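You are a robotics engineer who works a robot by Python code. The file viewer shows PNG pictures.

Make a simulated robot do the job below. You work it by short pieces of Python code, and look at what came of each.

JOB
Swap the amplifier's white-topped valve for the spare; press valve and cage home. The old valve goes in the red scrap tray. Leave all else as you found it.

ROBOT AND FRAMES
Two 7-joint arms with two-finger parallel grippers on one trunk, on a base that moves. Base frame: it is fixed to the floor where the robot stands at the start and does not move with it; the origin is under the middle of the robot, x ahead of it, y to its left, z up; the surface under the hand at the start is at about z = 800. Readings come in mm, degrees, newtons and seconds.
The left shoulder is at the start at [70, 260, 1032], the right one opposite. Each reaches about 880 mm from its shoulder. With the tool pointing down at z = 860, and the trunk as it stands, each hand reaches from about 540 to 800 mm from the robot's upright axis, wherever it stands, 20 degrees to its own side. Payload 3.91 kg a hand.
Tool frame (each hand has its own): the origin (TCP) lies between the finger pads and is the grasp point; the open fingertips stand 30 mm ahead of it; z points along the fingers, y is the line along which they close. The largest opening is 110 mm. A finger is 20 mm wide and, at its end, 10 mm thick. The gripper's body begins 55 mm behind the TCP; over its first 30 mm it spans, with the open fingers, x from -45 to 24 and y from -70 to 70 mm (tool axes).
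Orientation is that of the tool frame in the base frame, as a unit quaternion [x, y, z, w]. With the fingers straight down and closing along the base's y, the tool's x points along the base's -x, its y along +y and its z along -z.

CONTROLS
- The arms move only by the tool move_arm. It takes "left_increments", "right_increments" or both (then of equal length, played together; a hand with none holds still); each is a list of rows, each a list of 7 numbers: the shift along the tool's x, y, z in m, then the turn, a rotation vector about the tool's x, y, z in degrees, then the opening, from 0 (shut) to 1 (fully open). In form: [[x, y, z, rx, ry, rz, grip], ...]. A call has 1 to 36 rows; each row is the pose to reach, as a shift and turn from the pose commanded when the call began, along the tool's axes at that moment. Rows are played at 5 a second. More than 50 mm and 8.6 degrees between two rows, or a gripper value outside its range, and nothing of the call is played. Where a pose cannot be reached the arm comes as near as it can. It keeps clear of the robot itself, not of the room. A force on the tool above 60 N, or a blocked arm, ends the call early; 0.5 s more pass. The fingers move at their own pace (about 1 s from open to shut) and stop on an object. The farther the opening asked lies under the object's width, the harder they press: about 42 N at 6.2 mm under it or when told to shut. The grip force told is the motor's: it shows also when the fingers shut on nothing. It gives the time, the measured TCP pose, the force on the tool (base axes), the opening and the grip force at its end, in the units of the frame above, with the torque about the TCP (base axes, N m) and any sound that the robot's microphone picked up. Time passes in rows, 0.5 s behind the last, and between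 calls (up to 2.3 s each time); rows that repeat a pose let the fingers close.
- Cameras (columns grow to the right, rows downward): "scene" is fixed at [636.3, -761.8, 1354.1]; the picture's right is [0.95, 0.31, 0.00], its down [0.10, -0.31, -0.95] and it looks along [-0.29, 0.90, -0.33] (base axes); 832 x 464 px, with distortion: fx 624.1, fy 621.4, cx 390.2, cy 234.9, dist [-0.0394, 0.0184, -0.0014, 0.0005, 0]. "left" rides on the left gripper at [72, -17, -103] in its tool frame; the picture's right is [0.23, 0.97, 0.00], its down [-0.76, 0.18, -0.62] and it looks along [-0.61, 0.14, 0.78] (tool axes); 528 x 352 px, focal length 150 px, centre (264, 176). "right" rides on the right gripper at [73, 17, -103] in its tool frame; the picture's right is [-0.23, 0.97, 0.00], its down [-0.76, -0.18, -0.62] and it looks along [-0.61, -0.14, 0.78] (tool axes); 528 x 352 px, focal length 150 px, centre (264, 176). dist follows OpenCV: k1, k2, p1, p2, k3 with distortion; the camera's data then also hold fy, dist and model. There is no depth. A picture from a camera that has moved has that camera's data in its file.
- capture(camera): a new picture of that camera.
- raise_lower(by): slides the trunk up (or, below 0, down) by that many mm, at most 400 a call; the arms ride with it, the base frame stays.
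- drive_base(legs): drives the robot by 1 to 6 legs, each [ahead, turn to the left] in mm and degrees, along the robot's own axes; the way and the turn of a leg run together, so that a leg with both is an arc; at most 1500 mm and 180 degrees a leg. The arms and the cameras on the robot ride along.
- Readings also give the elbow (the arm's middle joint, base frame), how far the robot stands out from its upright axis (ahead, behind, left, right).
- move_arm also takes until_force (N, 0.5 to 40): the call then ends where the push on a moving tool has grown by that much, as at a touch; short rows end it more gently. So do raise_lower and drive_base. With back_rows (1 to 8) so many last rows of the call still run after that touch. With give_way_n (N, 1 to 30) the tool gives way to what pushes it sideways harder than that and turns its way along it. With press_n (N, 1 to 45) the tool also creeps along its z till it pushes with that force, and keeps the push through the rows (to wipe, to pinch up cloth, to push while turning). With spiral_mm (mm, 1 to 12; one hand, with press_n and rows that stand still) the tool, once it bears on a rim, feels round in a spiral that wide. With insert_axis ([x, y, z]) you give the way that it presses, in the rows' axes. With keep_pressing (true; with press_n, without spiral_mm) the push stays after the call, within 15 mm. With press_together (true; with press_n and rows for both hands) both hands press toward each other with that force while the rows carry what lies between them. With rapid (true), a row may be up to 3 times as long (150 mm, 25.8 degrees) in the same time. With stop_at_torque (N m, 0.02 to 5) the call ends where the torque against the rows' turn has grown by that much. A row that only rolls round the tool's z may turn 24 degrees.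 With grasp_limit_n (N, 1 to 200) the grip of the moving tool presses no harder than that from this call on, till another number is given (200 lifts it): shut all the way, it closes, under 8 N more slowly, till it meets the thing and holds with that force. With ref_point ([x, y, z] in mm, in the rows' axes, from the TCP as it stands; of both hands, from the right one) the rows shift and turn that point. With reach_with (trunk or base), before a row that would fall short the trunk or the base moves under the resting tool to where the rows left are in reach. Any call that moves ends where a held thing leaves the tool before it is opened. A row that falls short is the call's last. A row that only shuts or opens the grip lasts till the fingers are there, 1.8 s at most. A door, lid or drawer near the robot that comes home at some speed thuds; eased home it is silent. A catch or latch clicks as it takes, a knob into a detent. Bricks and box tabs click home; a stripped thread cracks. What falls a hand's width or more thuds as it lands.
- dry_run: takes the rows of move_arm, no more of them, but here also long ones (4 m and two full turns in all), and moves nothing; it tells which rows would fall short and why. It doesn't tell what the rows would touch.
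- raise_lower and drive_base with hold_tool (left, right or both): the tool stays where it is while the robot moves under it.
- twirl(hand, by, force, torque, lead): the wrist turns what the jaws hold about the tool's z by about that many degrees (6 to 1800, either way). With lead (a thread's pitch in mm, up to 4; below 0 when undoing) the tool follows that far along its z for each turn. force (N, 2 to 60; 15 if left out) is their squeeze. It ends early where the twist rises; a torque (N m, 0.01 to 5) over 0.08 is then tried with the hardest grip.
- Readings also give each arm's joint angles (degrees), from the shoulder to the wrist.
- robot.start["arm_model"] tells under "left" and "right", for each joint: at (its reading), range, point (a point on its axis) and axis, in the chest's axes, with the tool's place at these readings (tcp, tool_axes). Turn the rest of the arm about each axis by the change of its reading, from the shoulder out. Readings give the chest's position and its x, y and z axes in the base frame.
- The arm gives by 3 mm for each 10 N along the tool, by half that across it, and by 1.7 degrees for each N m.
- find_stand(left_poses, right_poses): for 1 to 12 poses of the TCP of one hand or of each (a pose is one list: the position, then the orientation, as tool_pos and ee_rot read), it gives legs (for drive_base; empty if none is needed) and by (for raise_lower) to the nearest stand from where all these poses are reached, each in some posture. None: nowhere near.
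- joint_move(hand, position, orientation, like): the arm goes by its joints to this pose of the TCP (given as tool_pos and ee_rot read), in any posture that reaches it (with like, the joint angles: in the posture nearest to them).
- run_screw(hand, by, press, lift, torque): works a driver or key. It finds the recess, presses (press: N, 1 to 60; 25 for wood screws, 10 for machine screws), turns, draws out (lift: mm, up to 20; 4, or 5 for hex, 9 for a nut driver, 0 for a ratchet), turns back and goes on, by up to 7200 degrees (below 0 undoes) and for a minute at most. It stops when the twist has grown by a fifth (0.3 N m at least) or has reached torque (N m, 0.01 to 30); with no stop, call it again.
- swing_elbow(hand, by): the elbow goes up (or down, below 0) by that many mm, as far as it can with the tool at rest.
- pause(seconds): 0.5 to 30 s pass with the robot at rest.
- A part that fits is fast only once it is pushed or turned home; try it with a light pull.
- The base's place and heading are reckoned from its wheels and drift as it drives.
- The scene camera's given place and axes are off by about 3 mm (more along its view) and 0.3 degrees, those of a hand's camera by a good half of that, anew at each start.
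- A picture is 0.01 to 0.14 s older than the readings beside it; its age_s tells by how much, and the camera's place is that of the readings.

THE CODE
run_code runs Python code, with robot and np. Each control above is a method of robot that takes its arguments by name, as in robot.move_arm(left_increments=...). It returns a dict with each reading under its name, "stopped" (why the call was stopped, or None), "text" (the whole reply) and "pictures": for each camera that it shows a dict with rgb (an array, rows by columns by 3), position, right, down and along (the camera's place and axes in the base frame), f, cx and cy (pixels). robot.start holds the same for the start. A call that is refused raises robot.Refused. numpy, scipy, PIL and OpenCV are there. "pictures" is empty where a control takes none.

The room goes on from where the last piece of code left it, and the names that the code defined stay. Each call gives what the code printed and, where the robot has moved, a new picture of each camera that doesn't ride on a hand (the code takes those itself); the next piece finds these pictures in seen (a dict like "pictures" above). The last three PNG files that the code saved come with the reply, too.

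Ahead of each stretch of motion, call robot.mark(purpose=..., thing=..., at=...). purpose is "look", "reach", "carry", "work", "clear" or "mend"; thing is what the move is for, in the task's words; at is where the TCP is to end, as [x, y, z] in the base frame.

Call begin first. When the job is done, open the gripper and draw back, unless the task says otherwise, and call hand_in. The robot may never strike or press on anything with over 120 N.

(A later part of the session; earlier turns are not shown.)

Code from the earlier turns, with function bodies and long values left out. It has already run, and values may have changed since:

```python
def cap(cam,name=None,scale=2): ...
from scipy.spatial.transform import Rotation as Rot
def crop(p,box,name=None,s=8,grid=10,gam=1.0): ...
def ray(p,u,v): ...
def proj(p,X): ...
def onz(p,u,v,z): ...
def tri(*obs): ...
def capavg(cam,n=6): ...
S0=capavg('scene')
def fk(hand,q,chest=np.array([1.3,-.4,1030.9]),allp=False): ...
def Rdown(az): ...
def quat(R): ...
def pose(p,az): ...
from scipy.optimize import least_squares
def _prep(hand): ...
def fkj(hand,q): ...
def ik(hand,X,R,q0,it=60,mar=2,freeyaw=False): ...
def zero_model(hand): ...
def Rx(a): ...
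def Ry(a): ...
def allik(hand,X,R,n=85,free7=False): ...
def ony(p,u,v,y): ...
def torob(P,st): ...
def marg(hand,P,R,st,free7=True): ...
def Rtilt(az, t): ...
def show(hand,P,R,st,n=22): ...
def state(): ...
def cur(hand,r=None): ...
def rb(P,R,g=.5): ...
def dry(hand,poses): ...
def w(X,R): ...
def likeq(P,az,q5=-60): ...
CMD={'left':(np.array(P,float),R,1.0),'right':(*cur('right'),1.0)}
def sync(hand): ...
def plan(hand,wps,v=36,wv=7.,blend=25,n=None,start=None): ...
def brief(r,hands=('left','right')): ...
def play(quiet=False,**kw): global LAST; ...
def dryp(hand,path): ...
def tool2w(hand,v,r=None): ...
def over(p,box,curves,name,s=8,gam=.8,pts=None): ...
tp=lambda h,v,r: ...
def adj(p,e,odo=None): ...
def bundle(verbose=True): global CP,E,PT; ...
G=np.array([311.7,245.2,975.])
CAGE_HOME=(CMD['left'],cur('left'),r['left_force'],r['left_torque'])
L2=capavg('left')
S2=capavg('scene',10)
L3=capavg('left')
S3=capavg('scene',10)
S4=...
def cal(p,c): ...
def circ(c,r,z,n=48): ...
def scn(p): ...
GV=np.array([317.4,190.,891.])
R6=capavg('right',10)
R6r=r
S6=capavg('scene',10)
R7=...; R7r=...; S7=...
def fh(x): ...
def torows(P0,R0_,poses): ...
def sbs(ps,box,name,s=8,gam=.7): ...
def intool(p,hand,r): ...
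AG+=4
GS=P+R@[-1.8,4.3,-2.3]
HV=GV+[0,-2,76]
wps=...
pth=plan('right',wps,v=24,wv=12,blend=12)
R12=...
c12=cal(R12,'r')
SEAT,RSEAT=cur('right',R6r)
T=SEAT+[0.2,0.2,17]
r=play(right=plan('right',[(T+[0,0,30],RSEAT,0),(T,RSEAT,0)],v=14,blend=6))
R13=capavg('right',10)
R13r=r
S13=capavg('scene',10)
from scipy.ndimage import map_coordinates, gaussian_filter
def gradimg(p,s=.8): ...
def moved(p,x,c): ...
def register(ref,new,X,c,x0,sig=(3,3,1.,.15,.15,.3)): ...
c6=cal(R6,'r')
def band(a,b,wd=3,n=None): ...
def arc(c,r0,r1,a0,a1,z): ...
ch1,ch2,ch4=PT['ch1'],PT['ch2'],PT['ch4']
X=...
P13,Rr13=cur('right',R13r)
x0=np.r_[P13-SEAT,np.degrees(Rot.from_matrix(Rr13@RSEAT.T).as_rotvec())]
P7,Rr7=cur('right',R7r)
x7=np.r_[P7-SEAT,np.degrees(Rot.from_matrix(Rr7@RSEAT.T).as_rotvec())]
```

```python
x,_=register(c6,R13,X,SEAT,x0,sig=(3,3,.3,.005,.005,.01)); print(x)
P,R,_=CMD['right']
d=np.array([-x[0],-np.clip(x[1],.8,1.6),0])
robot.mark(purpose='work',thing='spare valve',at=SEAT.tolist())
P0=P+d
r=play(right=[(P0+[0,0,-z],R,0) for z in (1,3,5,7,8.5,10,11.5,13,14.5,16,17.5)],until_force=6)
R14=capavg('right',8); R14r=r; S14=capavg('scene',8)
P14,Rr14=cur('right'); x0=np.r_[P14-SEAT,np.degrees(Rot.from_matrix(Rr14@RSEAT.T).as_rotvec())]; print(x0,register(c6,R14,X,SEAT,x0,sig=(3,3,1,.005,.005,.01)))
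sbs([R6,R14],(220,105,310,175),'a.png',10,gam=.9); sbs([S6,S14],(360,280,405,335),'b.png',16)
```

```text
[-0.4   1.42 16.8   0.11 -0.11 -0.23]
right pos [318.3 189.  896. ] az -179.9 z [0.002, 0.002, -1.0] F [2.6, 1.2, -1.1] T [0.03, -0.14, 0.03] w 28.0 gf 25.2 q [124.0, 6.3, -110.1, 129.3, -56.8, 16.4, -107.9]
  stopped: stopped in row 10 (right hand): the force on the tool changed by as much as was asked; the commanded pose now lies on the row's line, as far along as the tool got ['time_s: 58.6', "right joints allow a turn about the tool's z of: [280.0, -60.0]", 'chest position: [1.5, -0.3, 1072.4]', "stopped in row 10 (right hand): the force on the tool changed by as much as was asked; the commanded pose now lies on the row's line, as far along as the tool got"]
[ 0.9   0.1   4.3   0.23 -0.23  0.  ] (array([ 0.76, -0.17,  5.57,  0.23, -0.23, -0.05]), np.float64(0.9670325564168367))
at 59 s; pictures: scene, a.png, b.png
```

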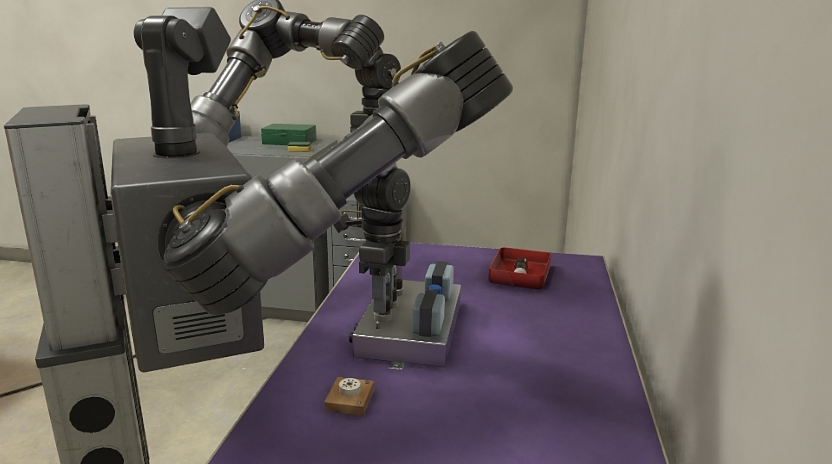

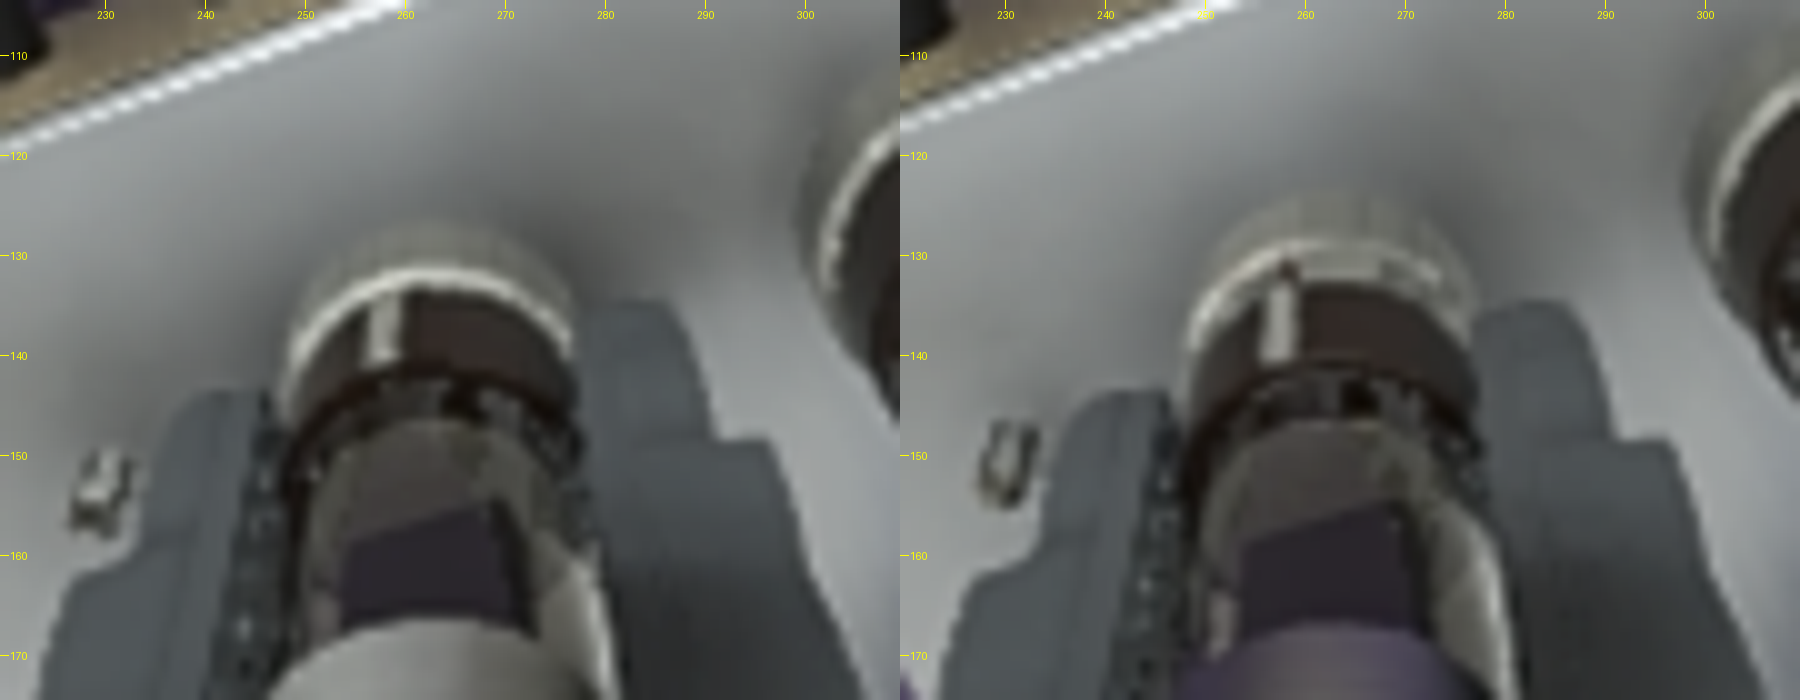

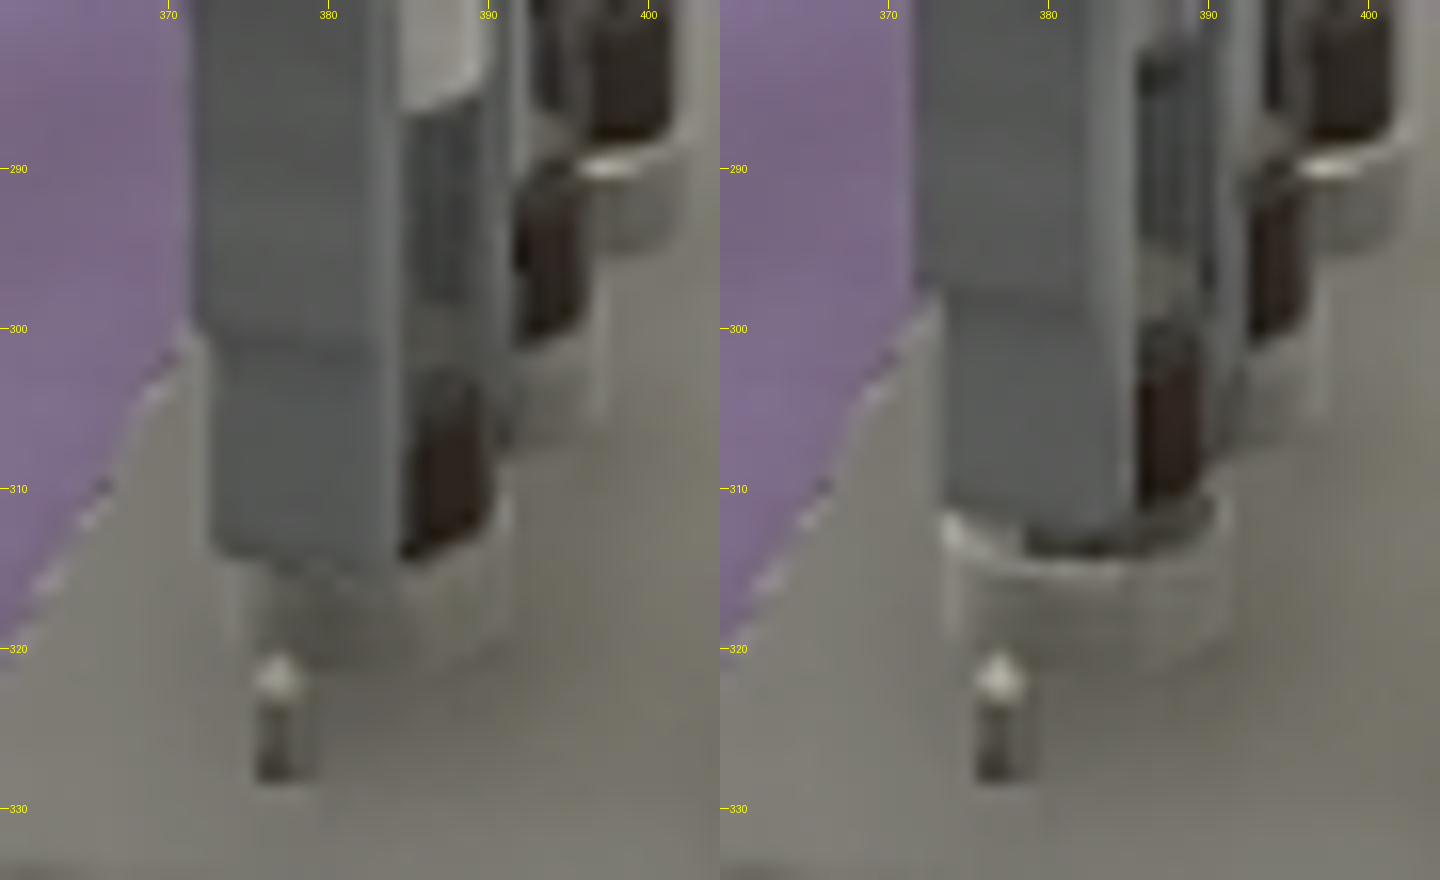

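```python
P,R,_=CMD['right']
r=play(right=[(P+[0.2,0.1,-z],R,0) for z in np.arange(1.2,15,1.2)],until_force=26)
R15=capavg('right',8); R15r=r; S15=capavg('scene',8)
P15,Rr15=cur('right'); x0=np.r_[P15-SEAT,np.degrees(Rot.from_matrix(Rr15@RSEAT.T).as_rotvec())]; print(x0,register(c6,R15,X,SEAT,x0,sig=(3,3,1,.005,.005,.01)))
sbs([R6,R15],(220,105,310,175),'a.png',10,gam=.9); sbs([S6,S15],(360,280,405,335),'b.png',16)
```

```text
right pos [317.4 188.8 888.3] az 180.0 z [0.006, 0.004, -1.0] F [3.6, 0.3, 21.0] T [-0.04, -0.09, 0.07] w 28.0 gf 24.6 q [122.9, 6.2, -110.6, 129.3, -57.0, 15.1, -108.0]
  stopped: None ['time_s: 61.2', "right joints allow a turn about the tool's z of: [280.0, -60.0]", 'chest position: [-0.4, -0.7, 1072.4]', 'heard: snap']
[ 0.   -0.1  -3.4   0.34 -0.46 -0.11] (array([ 0.64, -0.19, -1.13,  0.34, -0.46, -0.11]), np.float64(0.5176149006424589))
at 61 s; pictures: scene, a.png, b.png
```

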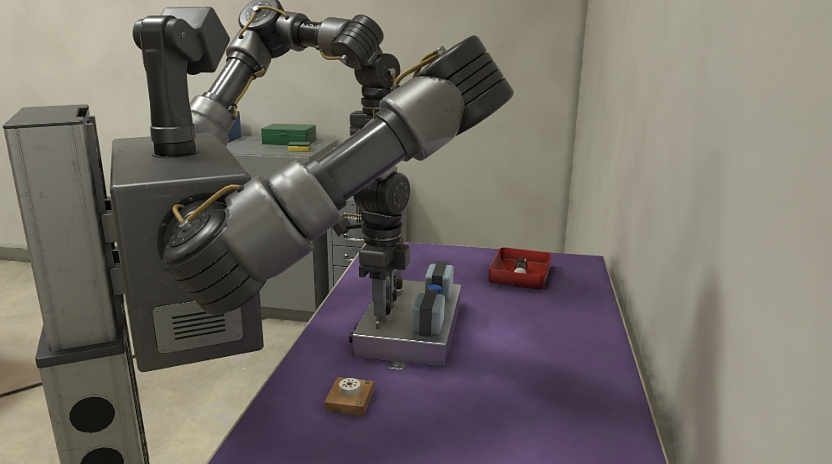

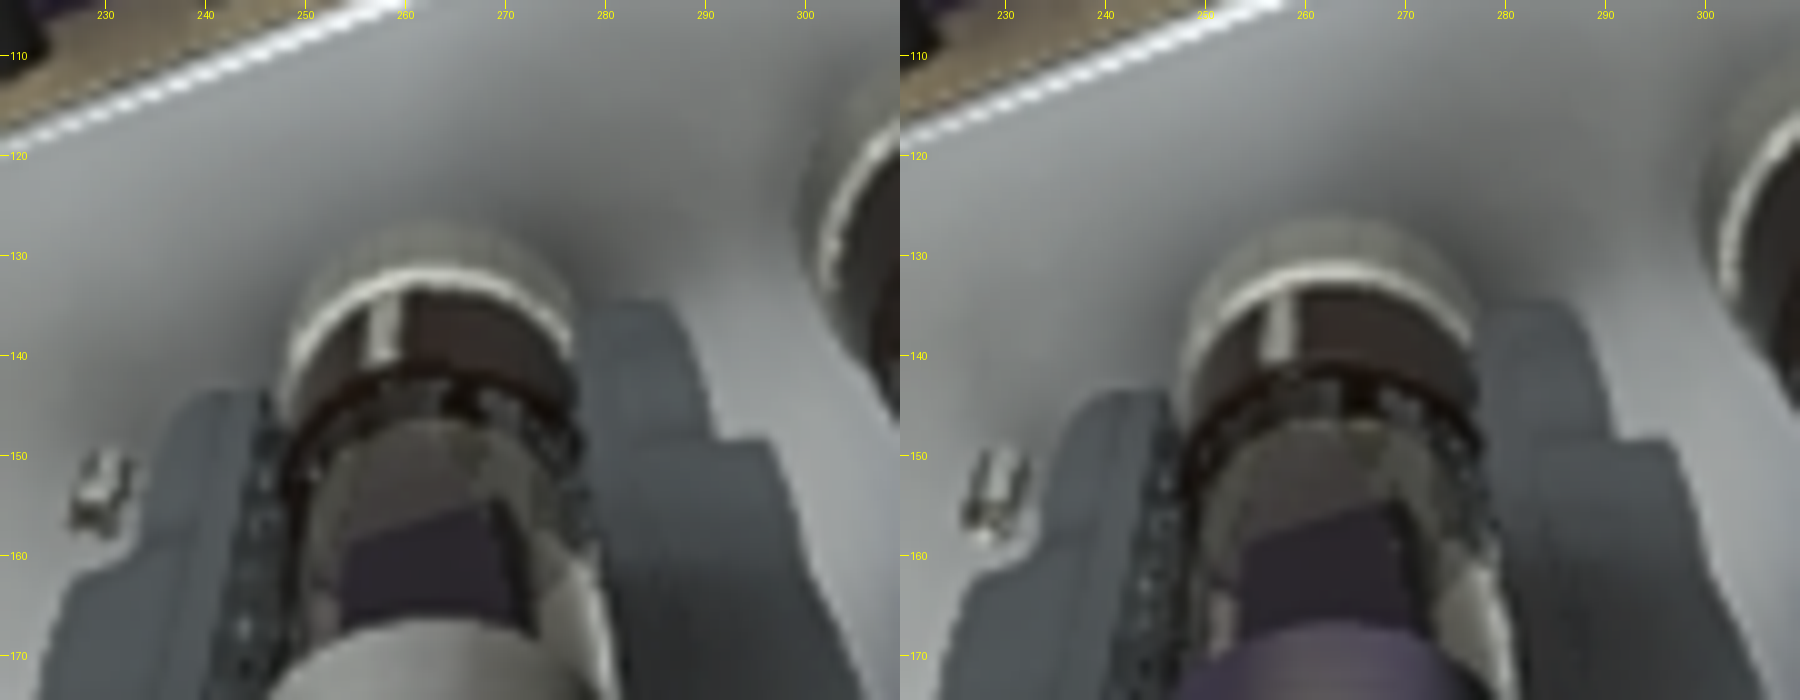

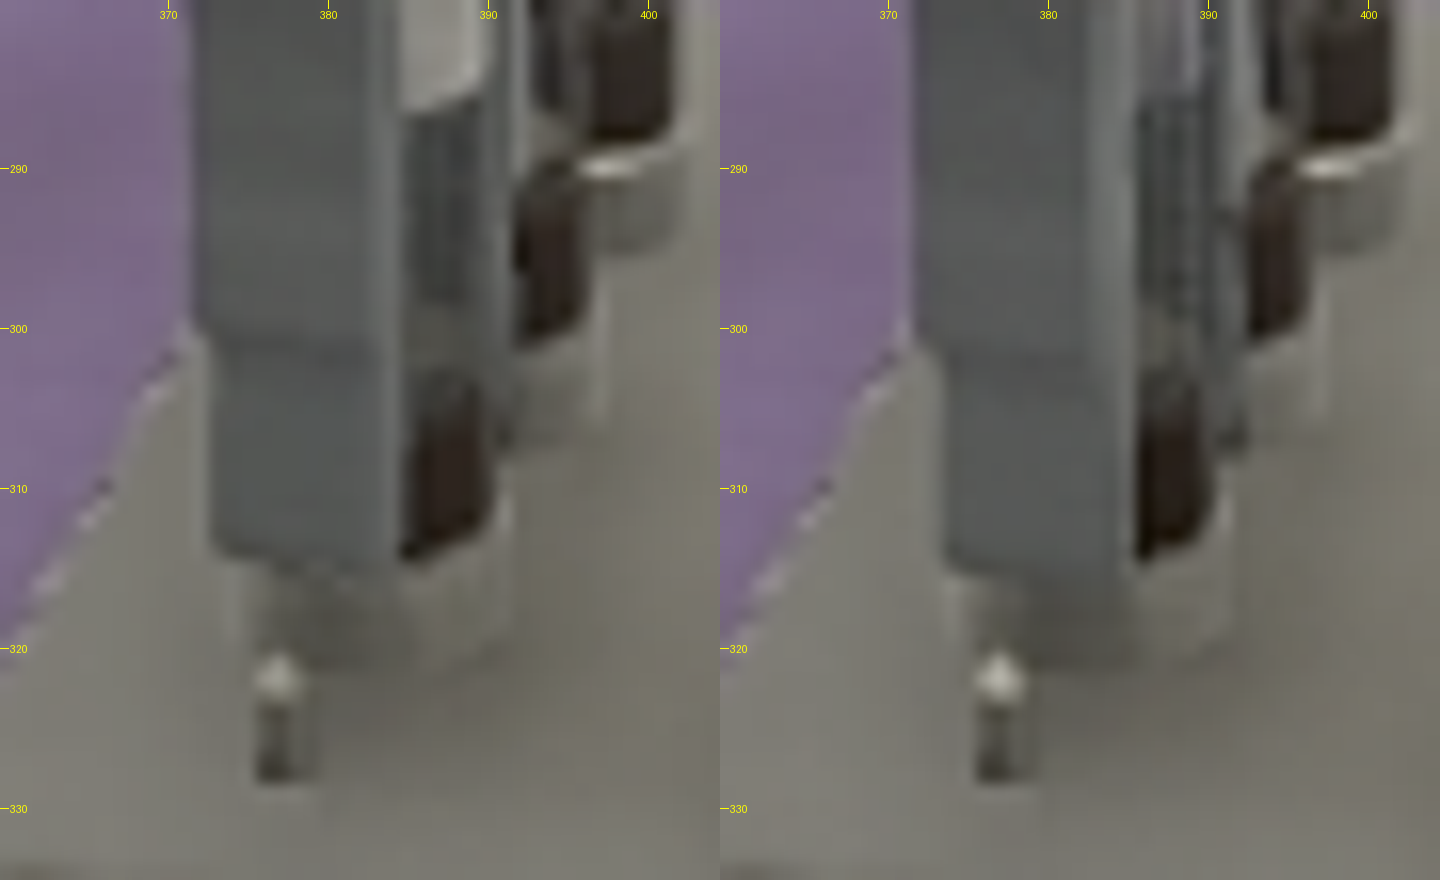

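```python
P,R,_=CMD['right']
r=play(right=[(P+[0.3,0,z],R,0) for z in (3,6,8,9.3,9.3)])
```

```text
right pos [317.5 188.9 888.3] az -179.9 z [0.002, 0.0, -1.0] F [2.1, 1.3, -5.7] T [0.04, -0.07, 0.08] w 28.0 gf 25.2 q [122.9, 6.2, -110.4, 129.3, -57.0, 15.4, -107.9]
  stopped: None ['time_s: 62.3', "right joints allow a turn about the tool's z of: [280.0, -60.0]", 'chest position: [1.5, 0.6, 1071.7]']
at 62 s; pictures: scene
```

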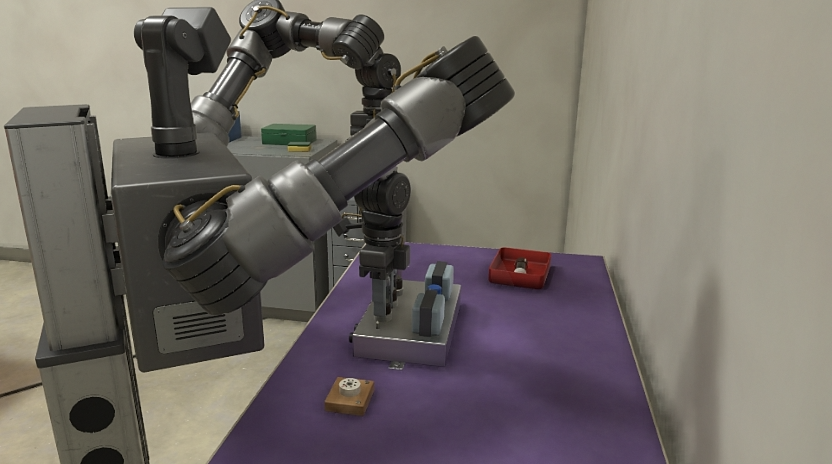

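```python
P,R,_=CMD['right']
RP=np.array([350,15,1080.])
robot.mark(purpose='clear',thing='spare valve',at=RP.tolist())
r=play(right=[(P+[0,0,-1.5],R,.345)])
pr_=plan('right',[(P+[0,0,112],R,.345),(RP,Rdown(180),.6)],v=30,blend=12)
HOMEP,HOMER=CAGE_HOME[1]
pl_=plan('left',[((285,320,1095),Rdown(96),0),(G+[0,0,120],Rdown(96),0),(G+[0,0,100],Rdown(96),0)],v=30,blend=10)
pl_=[CMD['left']]*4+pl_; pr_=pr_+[pr_[-1]]*(len(pl_)-len(pr_))
d=robot.dry_run(left_increments=torows(*CMD['left'][:2],pl_+[(G-[0,0,8],Rdown(96),0)]),right_increments=torows(*CMD['right'][:2],pr_+[pr_[-1]])); print(d['text'],len(pl_))
if 'every row' in d['text'] and r['right_gripper_width']>34:
    robot.mark(purpose='carry',thing='cage',at=G.tolist())
    r=play(left=pl_,right=pr_)
    L16=capavg('left'); L16r=r; S16=capavg('scene',10); R16=capavg('right')
    sbs([S4,S16],(350,195,420,340),'b.png',8,gam=.8); sbs([L2,L16],(220,10,340,200),'a.png',6,gam=.8)
```

```text
right pos [318.6 188.6 891.8] az -179.8 z [0.0, -0.002, -1.0] F [-0.3, -0.2, -0.1] T [-0.02, 0.01, 0.01] w 38.4 gf 0.2 q [122.9, 6.3, -110.4, 129.0, -57.0, 15.8, -108.4]
  stopped: None ['time_s: 63.1', "right joints allow a turn about the tool's z of: [280.0, -60.0]", 'chest position: [-0.1, -0.2, 1071.4]']
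every row is in reach 16
left pos [ 314.6  243.3 1073.6] az 96.0 z [-0.003, -0.003, -1.0] F [-0.6, -0.2, -1.1] T [0.01, 0.04, 0.01] w 13.1 gf 42.1 q [139.9, -0.6, -101.2, 100.8, -66.6, 46.7, 71.9]
right pos [ 351.4   16.5 1079.8] az -179.7 z [-0.004, -0.004, -1.0] F [-0.2, -0.6, -0.3] T [-0.01, 0.03, 0.02] w 67.4 gf 0.1 q [153.5, 38.7, -97.8, 143.3, -62.7, 54.6, -114.6]
  stopped: None ['time_s: 66.7', "left joints allow a turn about the tool's z of: [270.0, -100.0]", "right joints allow a turn about the tool's z of: [290.0, -60.0]", 'chest position: [0.2, -0.4, 1071.6]']
at 67 s; pictures: scene, b.png, a.png
```

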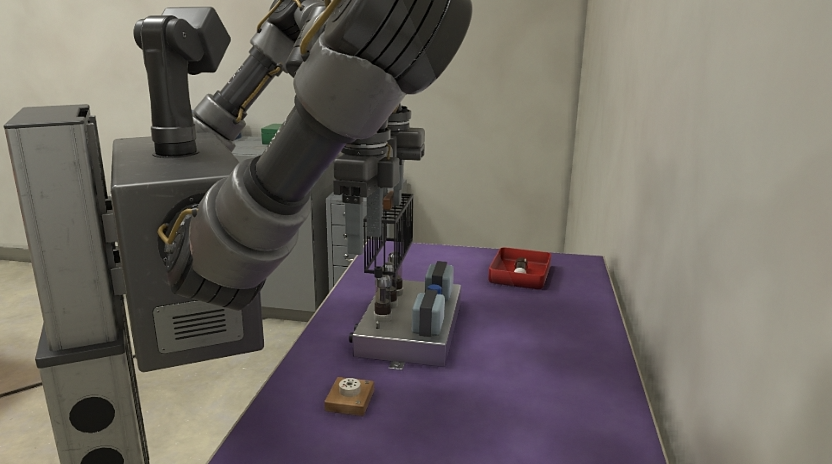

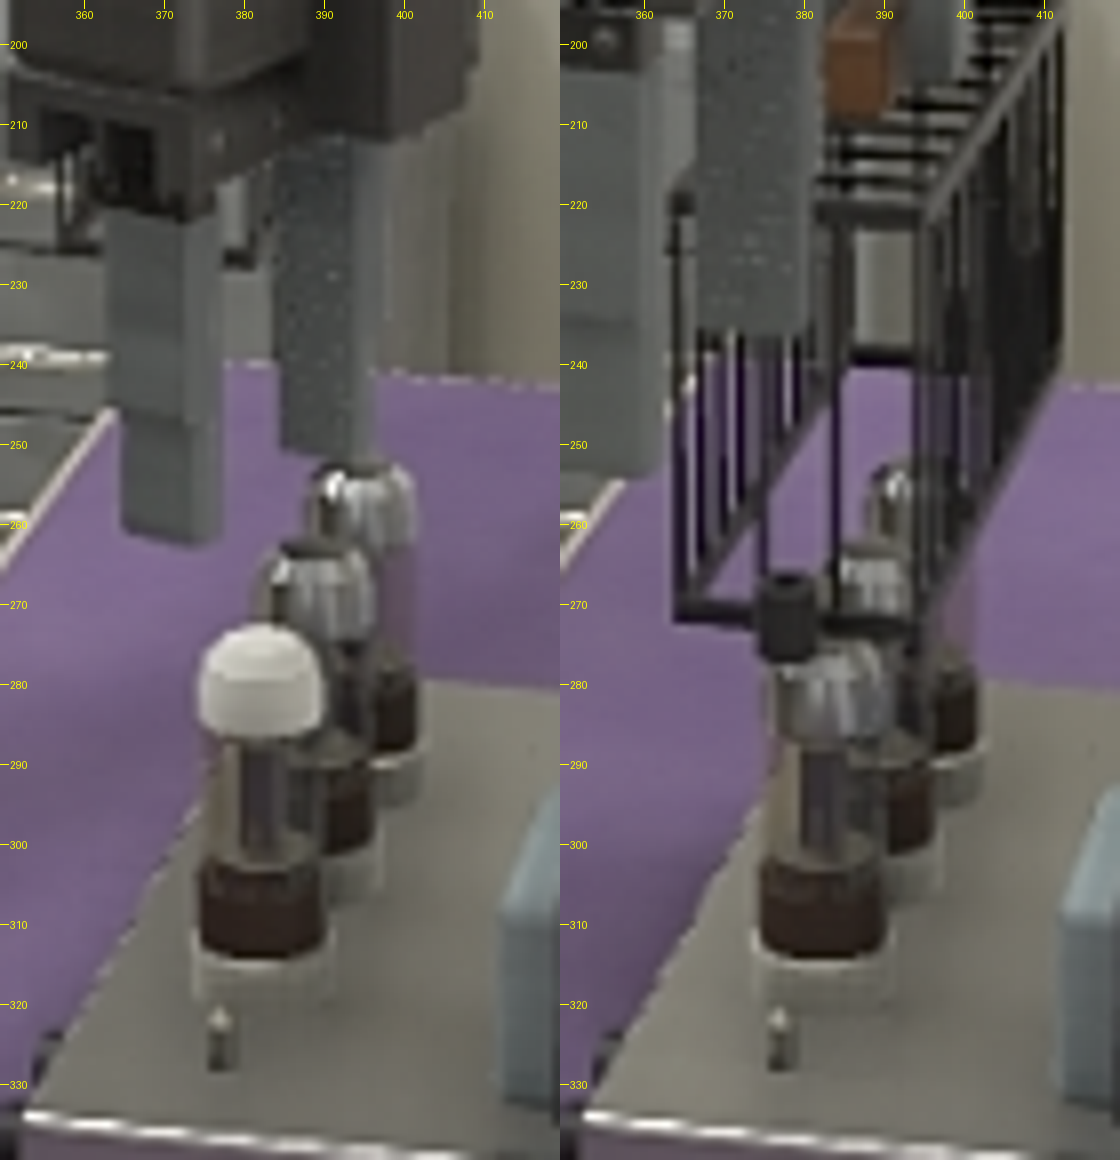

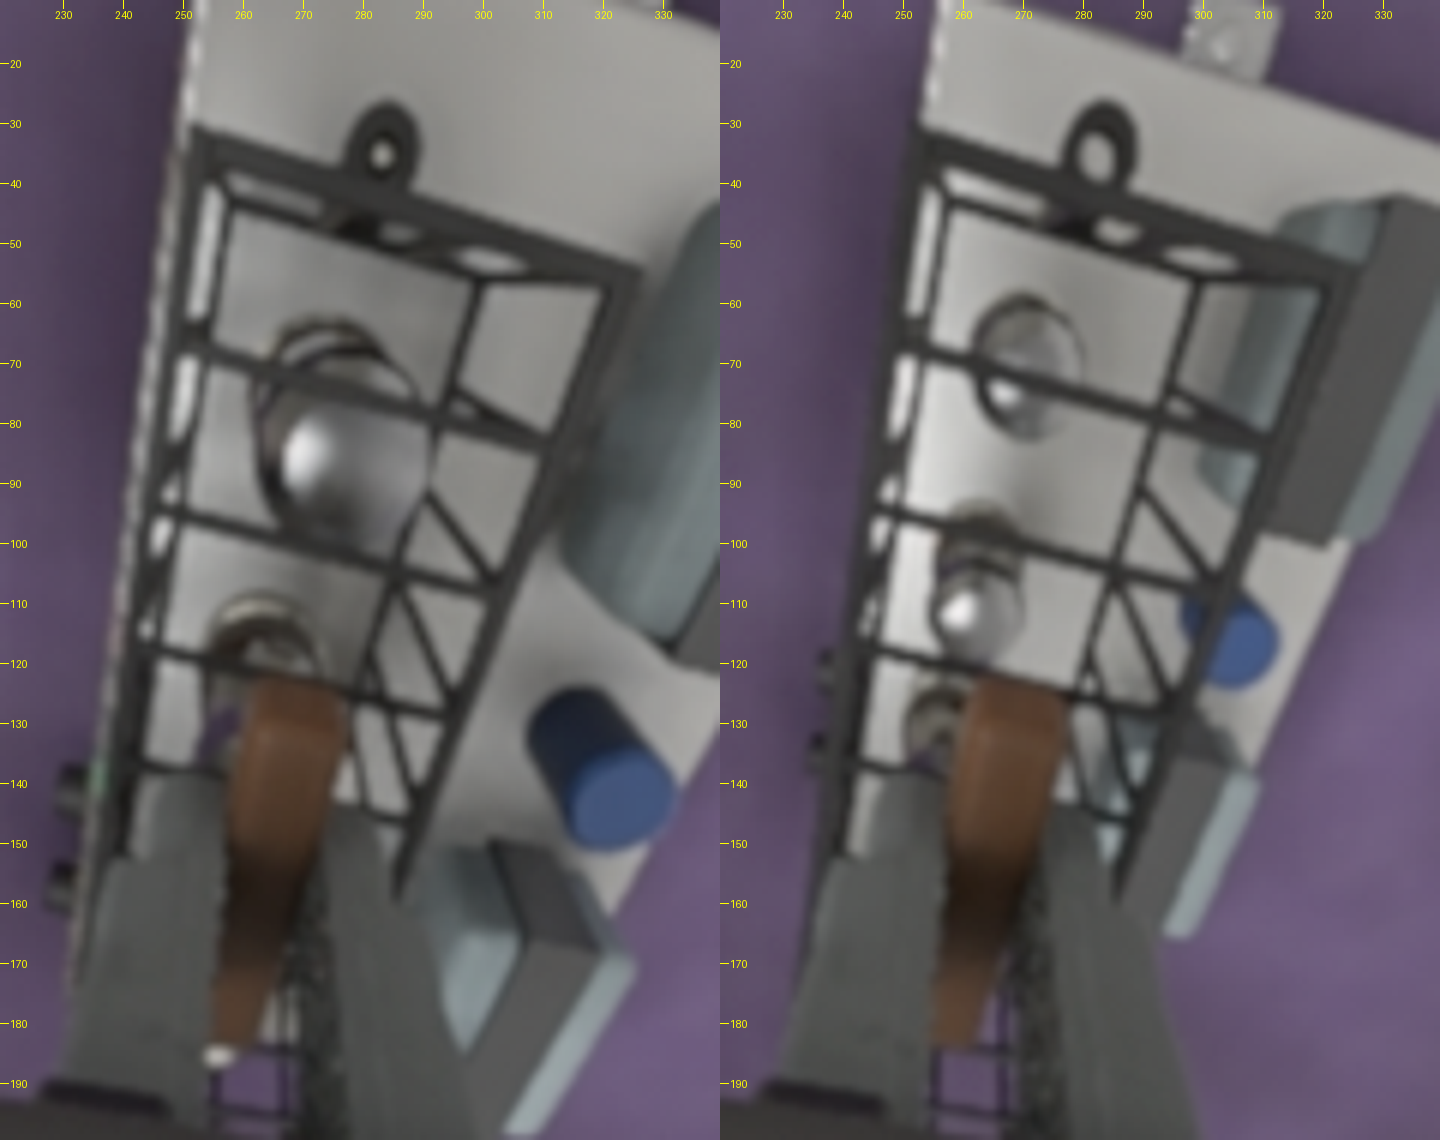

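```python
sync('left')
r=play(left=plan('left',[(HOMEP+[0,0,84],HOMER,0),(HOMEP+[0,0,19],HOMER,0)],v=13,blend=4))
L17=capavg('left',8); L17r=r; S17=capavg('scene',10); R17=capavg('right')
l2=cal(L2,'l'); ch3=PT['ch3']
XL=np.r_[band(ch4+(ch1-ch4)*.03,ch4+(ch1-ch4)*.11),band(ch4+(ch3-ch4)*.3,ch3),arc(PT['blue'],7,15,0,360,886.5),band(ch3+(ch2-ch3)*.47,ch3+(ch2-ch3)*.56)]
P17,Rr17=cur('left'); x0=np.r_[P17-HOMEP,np.degrees(Rot.from_matrix(Rr17@HOMER.T).as_rotvec())]; print(x0,register(l2,L17,XL,HOMEP,x0,sig=(3,3,1,.005,.005,.02)))
sbs([S2,S3,S17],(358,295,400,335),'b.png',14,gam=.7); sbs([L2,L3,L17],(262,15,304,60),'a.png',14,gam=.8)
```

```text
left pos [311.3 244.6 995.5] az 95.9 z [-0.008, 0.01, -1.0] F [0.1, 0.9, -1.0] T [0.02, 0.0, -0.01] w 13.1 gf 42.3 q [131.8, -1.0, -102.9, 108.5, -63.0, 35.3, 78.6]
  stopped: None ['time_s: 68.7', "left joints allow a turn about the tool's z of: [260.0, -90.0]", 'chest position: [0.3, 0.6, 1071.8]']
[-0.9 -0.4 20.2  0.4  0.1 -0. ] (array([-0.28,  0.3 , 20.32,  0.4 ,  0.1 , -0.01]), np.float64(0.7199827231876412))
at 69 s; pictures: scene, b.png, a.png
```

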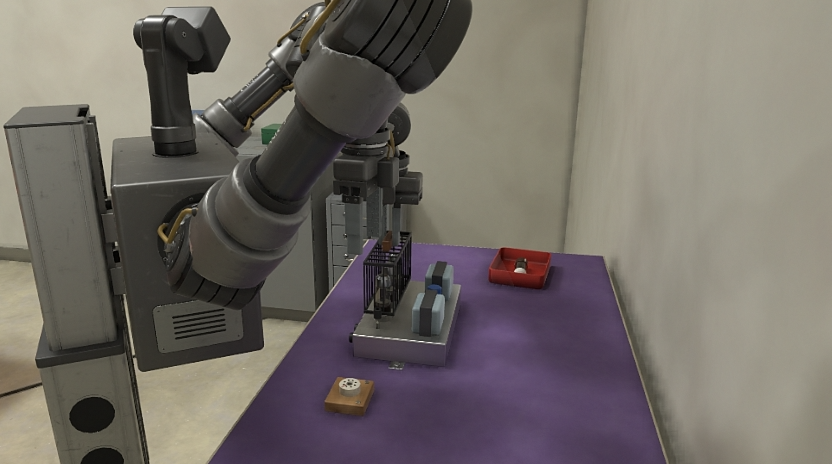

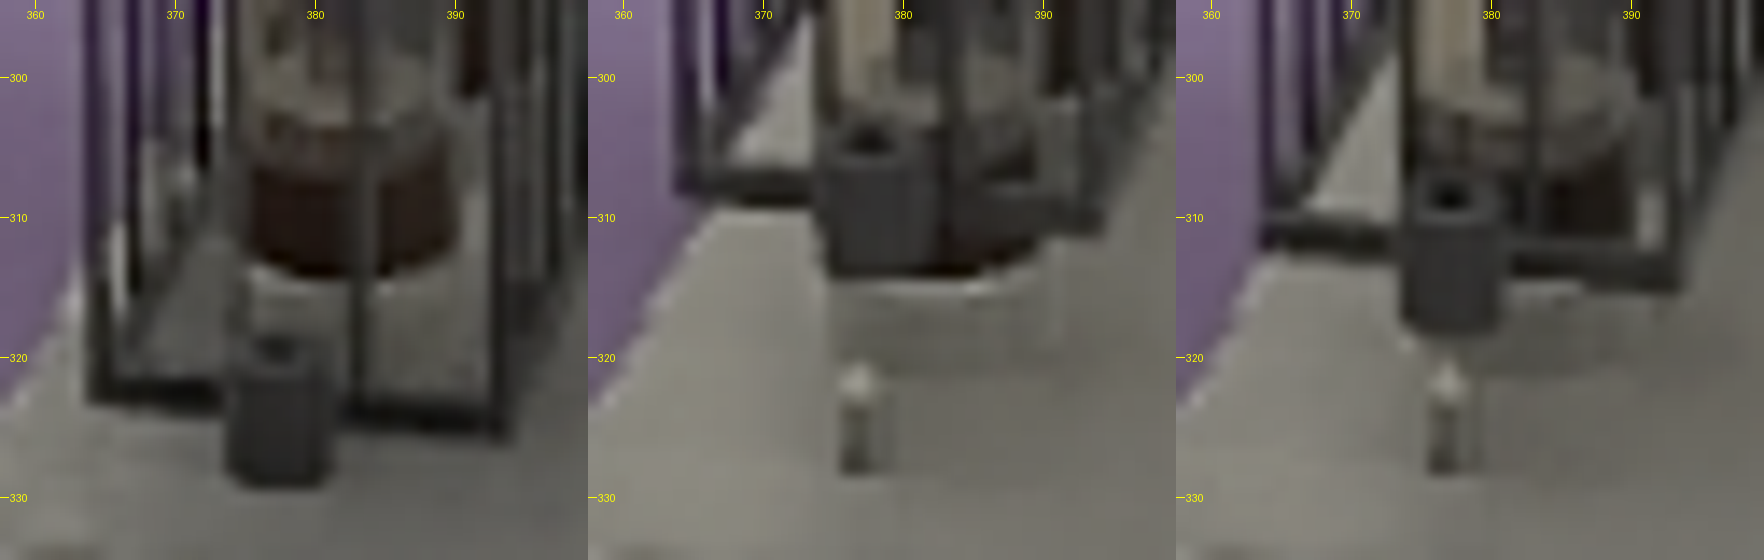

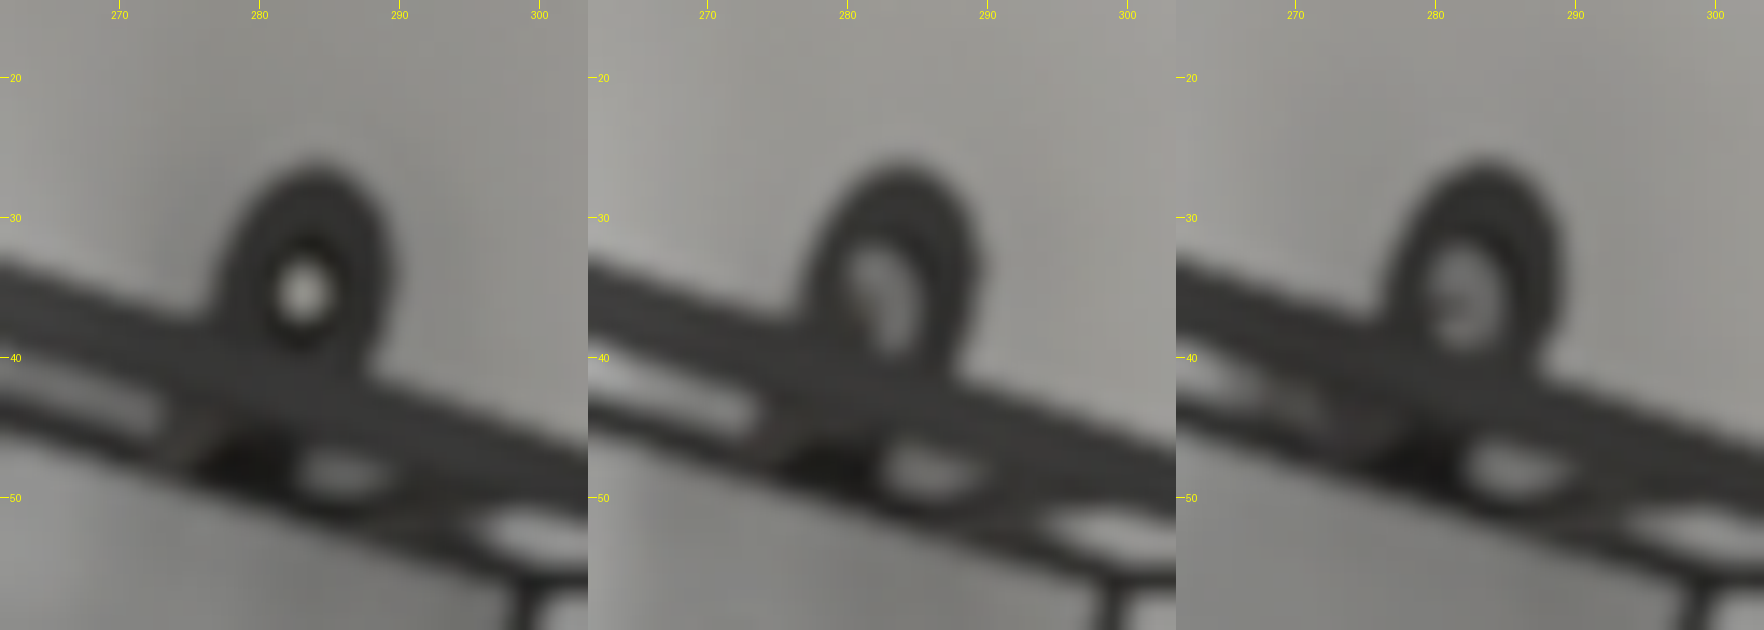

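```python
P,R,_=CMD['left']; R=Rot.from_rotvec(np.radians([-.35,-.1,0])).as_matrix()@R; P0=P+[.35,-.3,0]
robot.mark(purpose='work',thing='cage',at=HOMEP.tolist())
r=play(left=[(P0+[0,0,-z],R,0) for z in (2,5,7.5,10,12,14,16,18,19.5,21,22.5,24,25.2,26.4,27.5)],until_force=28)
L18=capavg('left',8); S18=capavg('scene',10)
P18,Rr18=cur('left'); x0=np.r_[P18-HOMEP,np.degrees(Rot.from_matrix(Rr18@HOMER.T).as_rotvec())]; print(x0,register(l2,L18,XL,HOMEP,x0,sig=(3,3,1,.005,.005,.02)))
sbs([S2,S18],(350,235,420,340),'b.png',10,gam=.7); sbs([L2,L18],(240,10,340,110),'a.png',8,gam=.8)
```

```text
left pos [312.9 245.5 974.1] az 96.2 z [0.001, 0.001, -1.0] F [-0.2, 3.3, 15.6] T [-0.29, 0.06, -0.06] w 13.1 gf 42.0 q [129.1, -1.0, -103.5, 109.8, -62.4, 31.9, 79.6]
  stopped: None ['time_s: 71.9', "left joints allow a turn about the tool's z of: [260.0, -90.0]", 'chest position: [-0.6, 0.0, 1074.3]', 'heard: snap']
[ 0.7   0.5  -1.2  -0.06 -0.41  0.25] (array([-0.41, -0.01, -0.04, -0.06, -0.41,  0.05]), np.float64(0.34013553551079845))
at 72 s; pictures: scene, b.png, a.png
```

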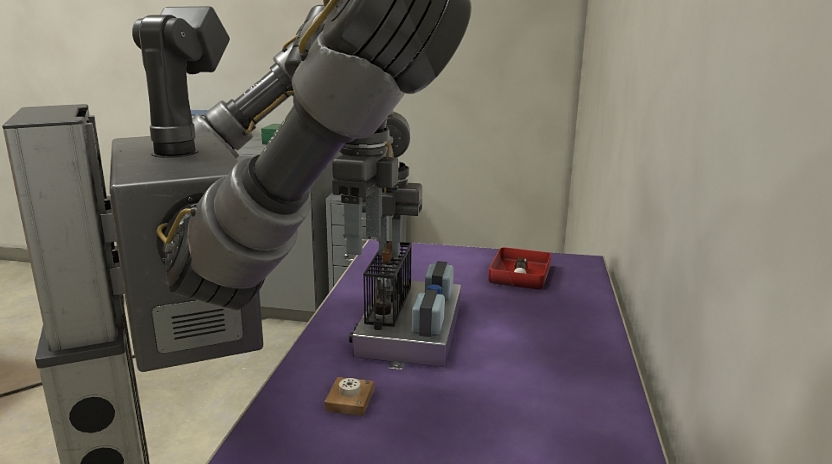

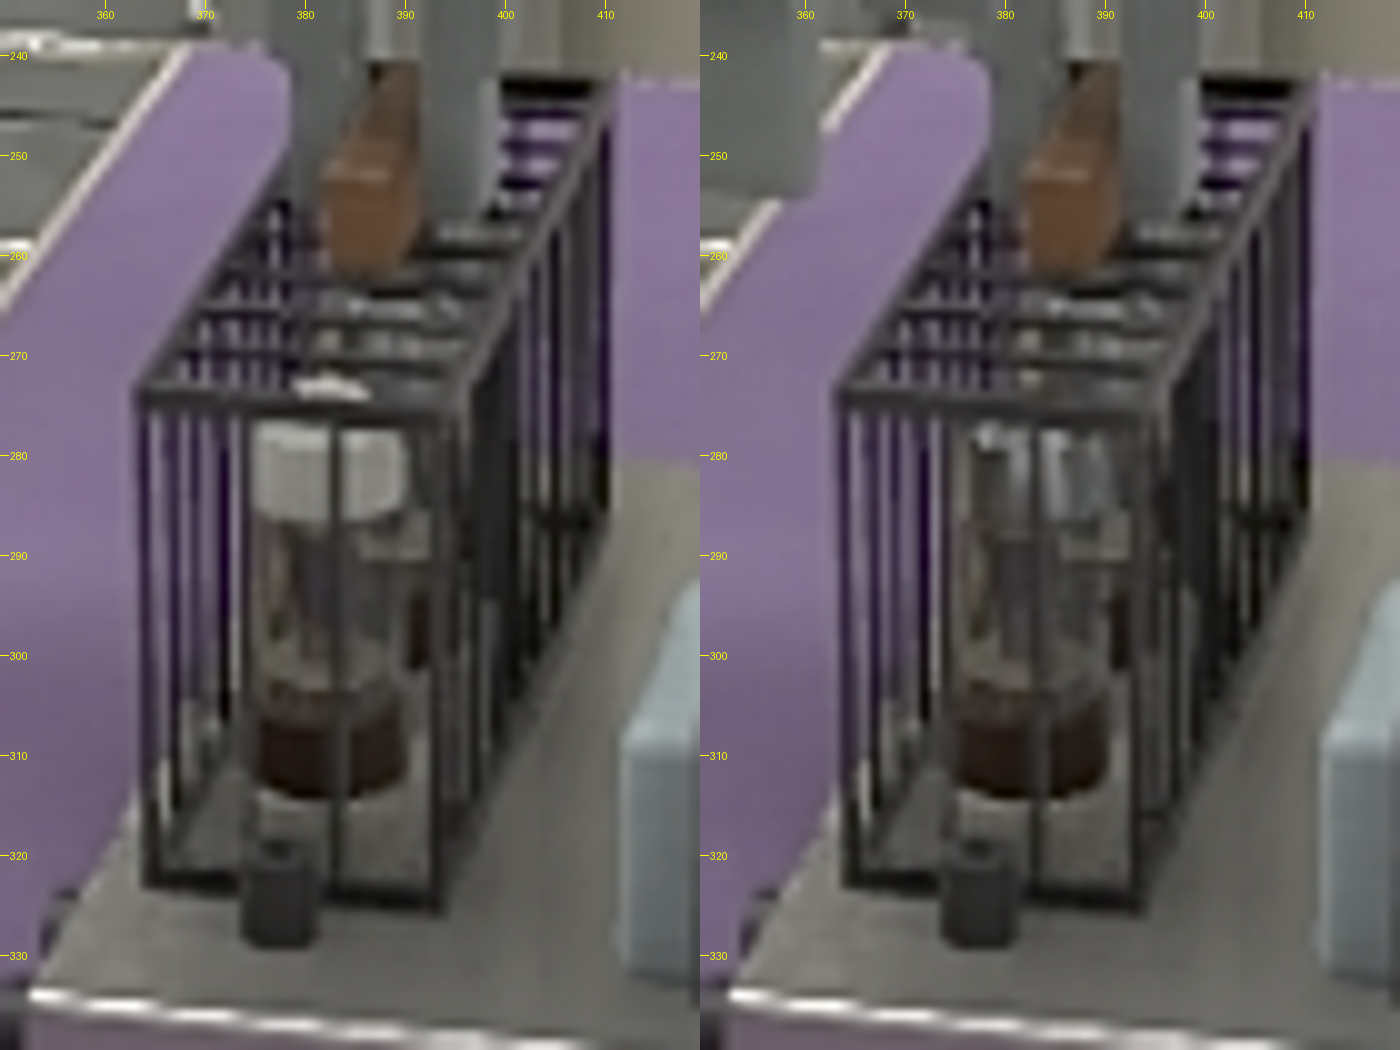

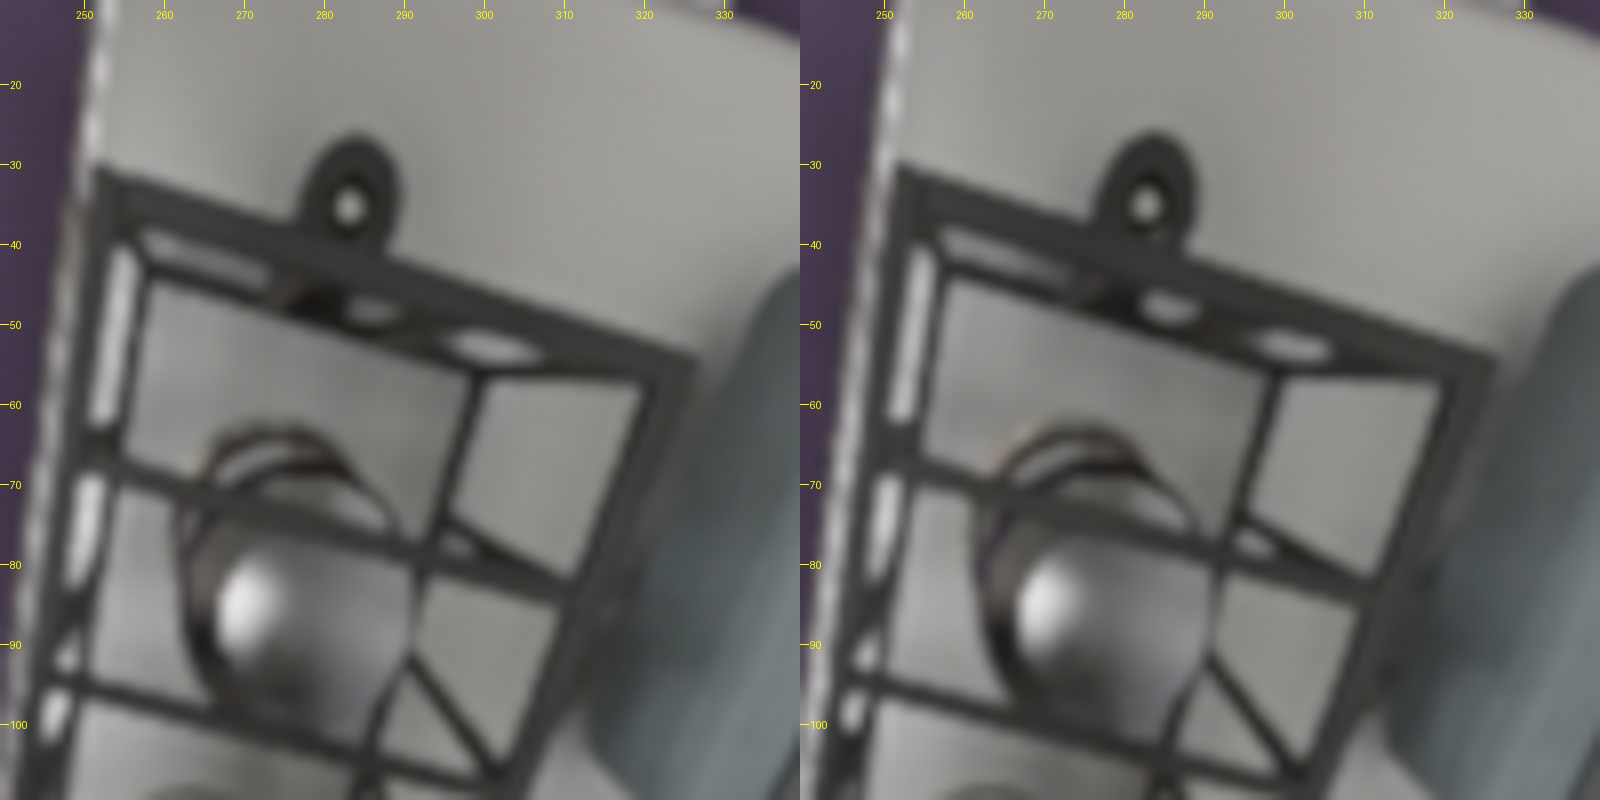

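```python
P,R,_=CMD['left']
r=play(left=[(P+[0,0,z],R,0) for z in (2.5,5,6.9,6.9)])
```

```text
left pos [312.9 245.6 974.1] az 96.2 z [0.001, 0.001, -1.0] F [0.9, -2.4, -0.4] T [0.46, 0.02, 0.08] w 13.1 gf 41.8 q [129.1, -0.9, -103.3, 109.9, -62.4, 32.0, 79.7]
  stopped: None ['time_s: 72.8', "left joints allow a turn about the tool's z of: [260.0, -90.0]", 'chest position: [-0.2, -0.1, 1072.0]']
at 73 s; pictures: scene
```

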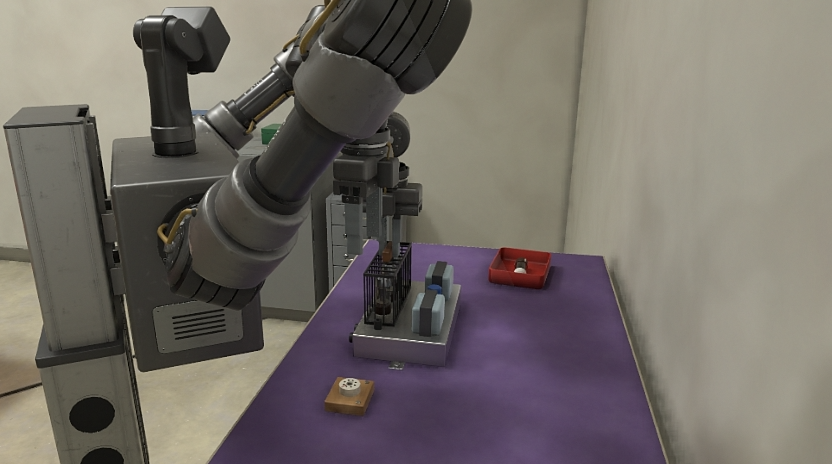

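```python
P,R,_=CMD['left']
r=play(left=[(P+[0,0,1.6],R,0)]*2)
```

```text
left pos [313.  245.5 974.1] az 96.0 z [-0.001, 0.001, -1.0] F [0.4, -2.2, -5.5] T [-0.18, 0.02, -0.01] w 13.1 gf 42.0 q [129.1, -1.0, -103.3, 109.9, -62.4, 32.0, 79.7]
  stopped: None ['time_s: 73.4', "left joints allow a turn about the tool's z of: [260.0, -90.0]", 'chest position: [-0.1, 0.2, 1072.2]']
at 73 s; pictures: scene
```

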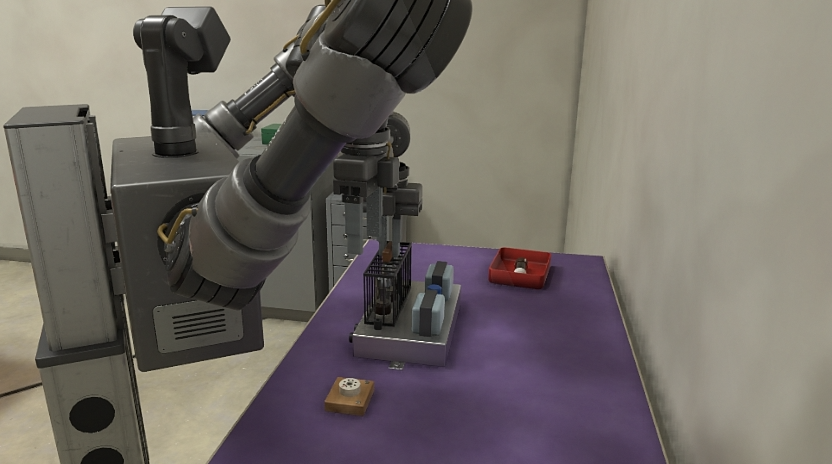

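```python
P,R,_=CMD['left']; END=np.array([280,340,1100.])
robot.mark(purpose='clear',thing='cage',at=END.tolist())
s0=(P+[0,0,-1.2],R,.35)
pth=[s0,s0,s0]+plan('left',[(P+[0,0,70],R,.55),(END,R,.8)],v=28,blend=12,start=s0)
if dryp('left',pth):
    r=play(left=pth)
SF=capavg('scene',10); LF=capavg('left'); RF=capavg('right')
sbs([S0,SF],(310,225,570,425),'a.png',4,gam=.8); crop(RF,(180,10,528,200),'b.png',4,grid=20); crop(LF,(200,20,480,220),'c.png',5,grid=20,gam=.8)
```

```text
dry left every row is in reach
left pos [ 279.   341.  1102.3] az 95.8 z [-0.005, -0.006, -1.0] F [0.3, -0.2, 0.2] T [-0.01, 0.03, 0.02] w 88.5 gf 0.1 q [143.9, 10.6, -109.3, 102.2, -69.7, 50.3, 57.1]
  stopped: None ['time_s: 76.2', "left joints allow a turn about the tool's z of: [250.0, -110.0]", 'chest position: [-0.3, -0.1, 1071.4]']
at 76 s; pictures: scene, b.png, c.png
```

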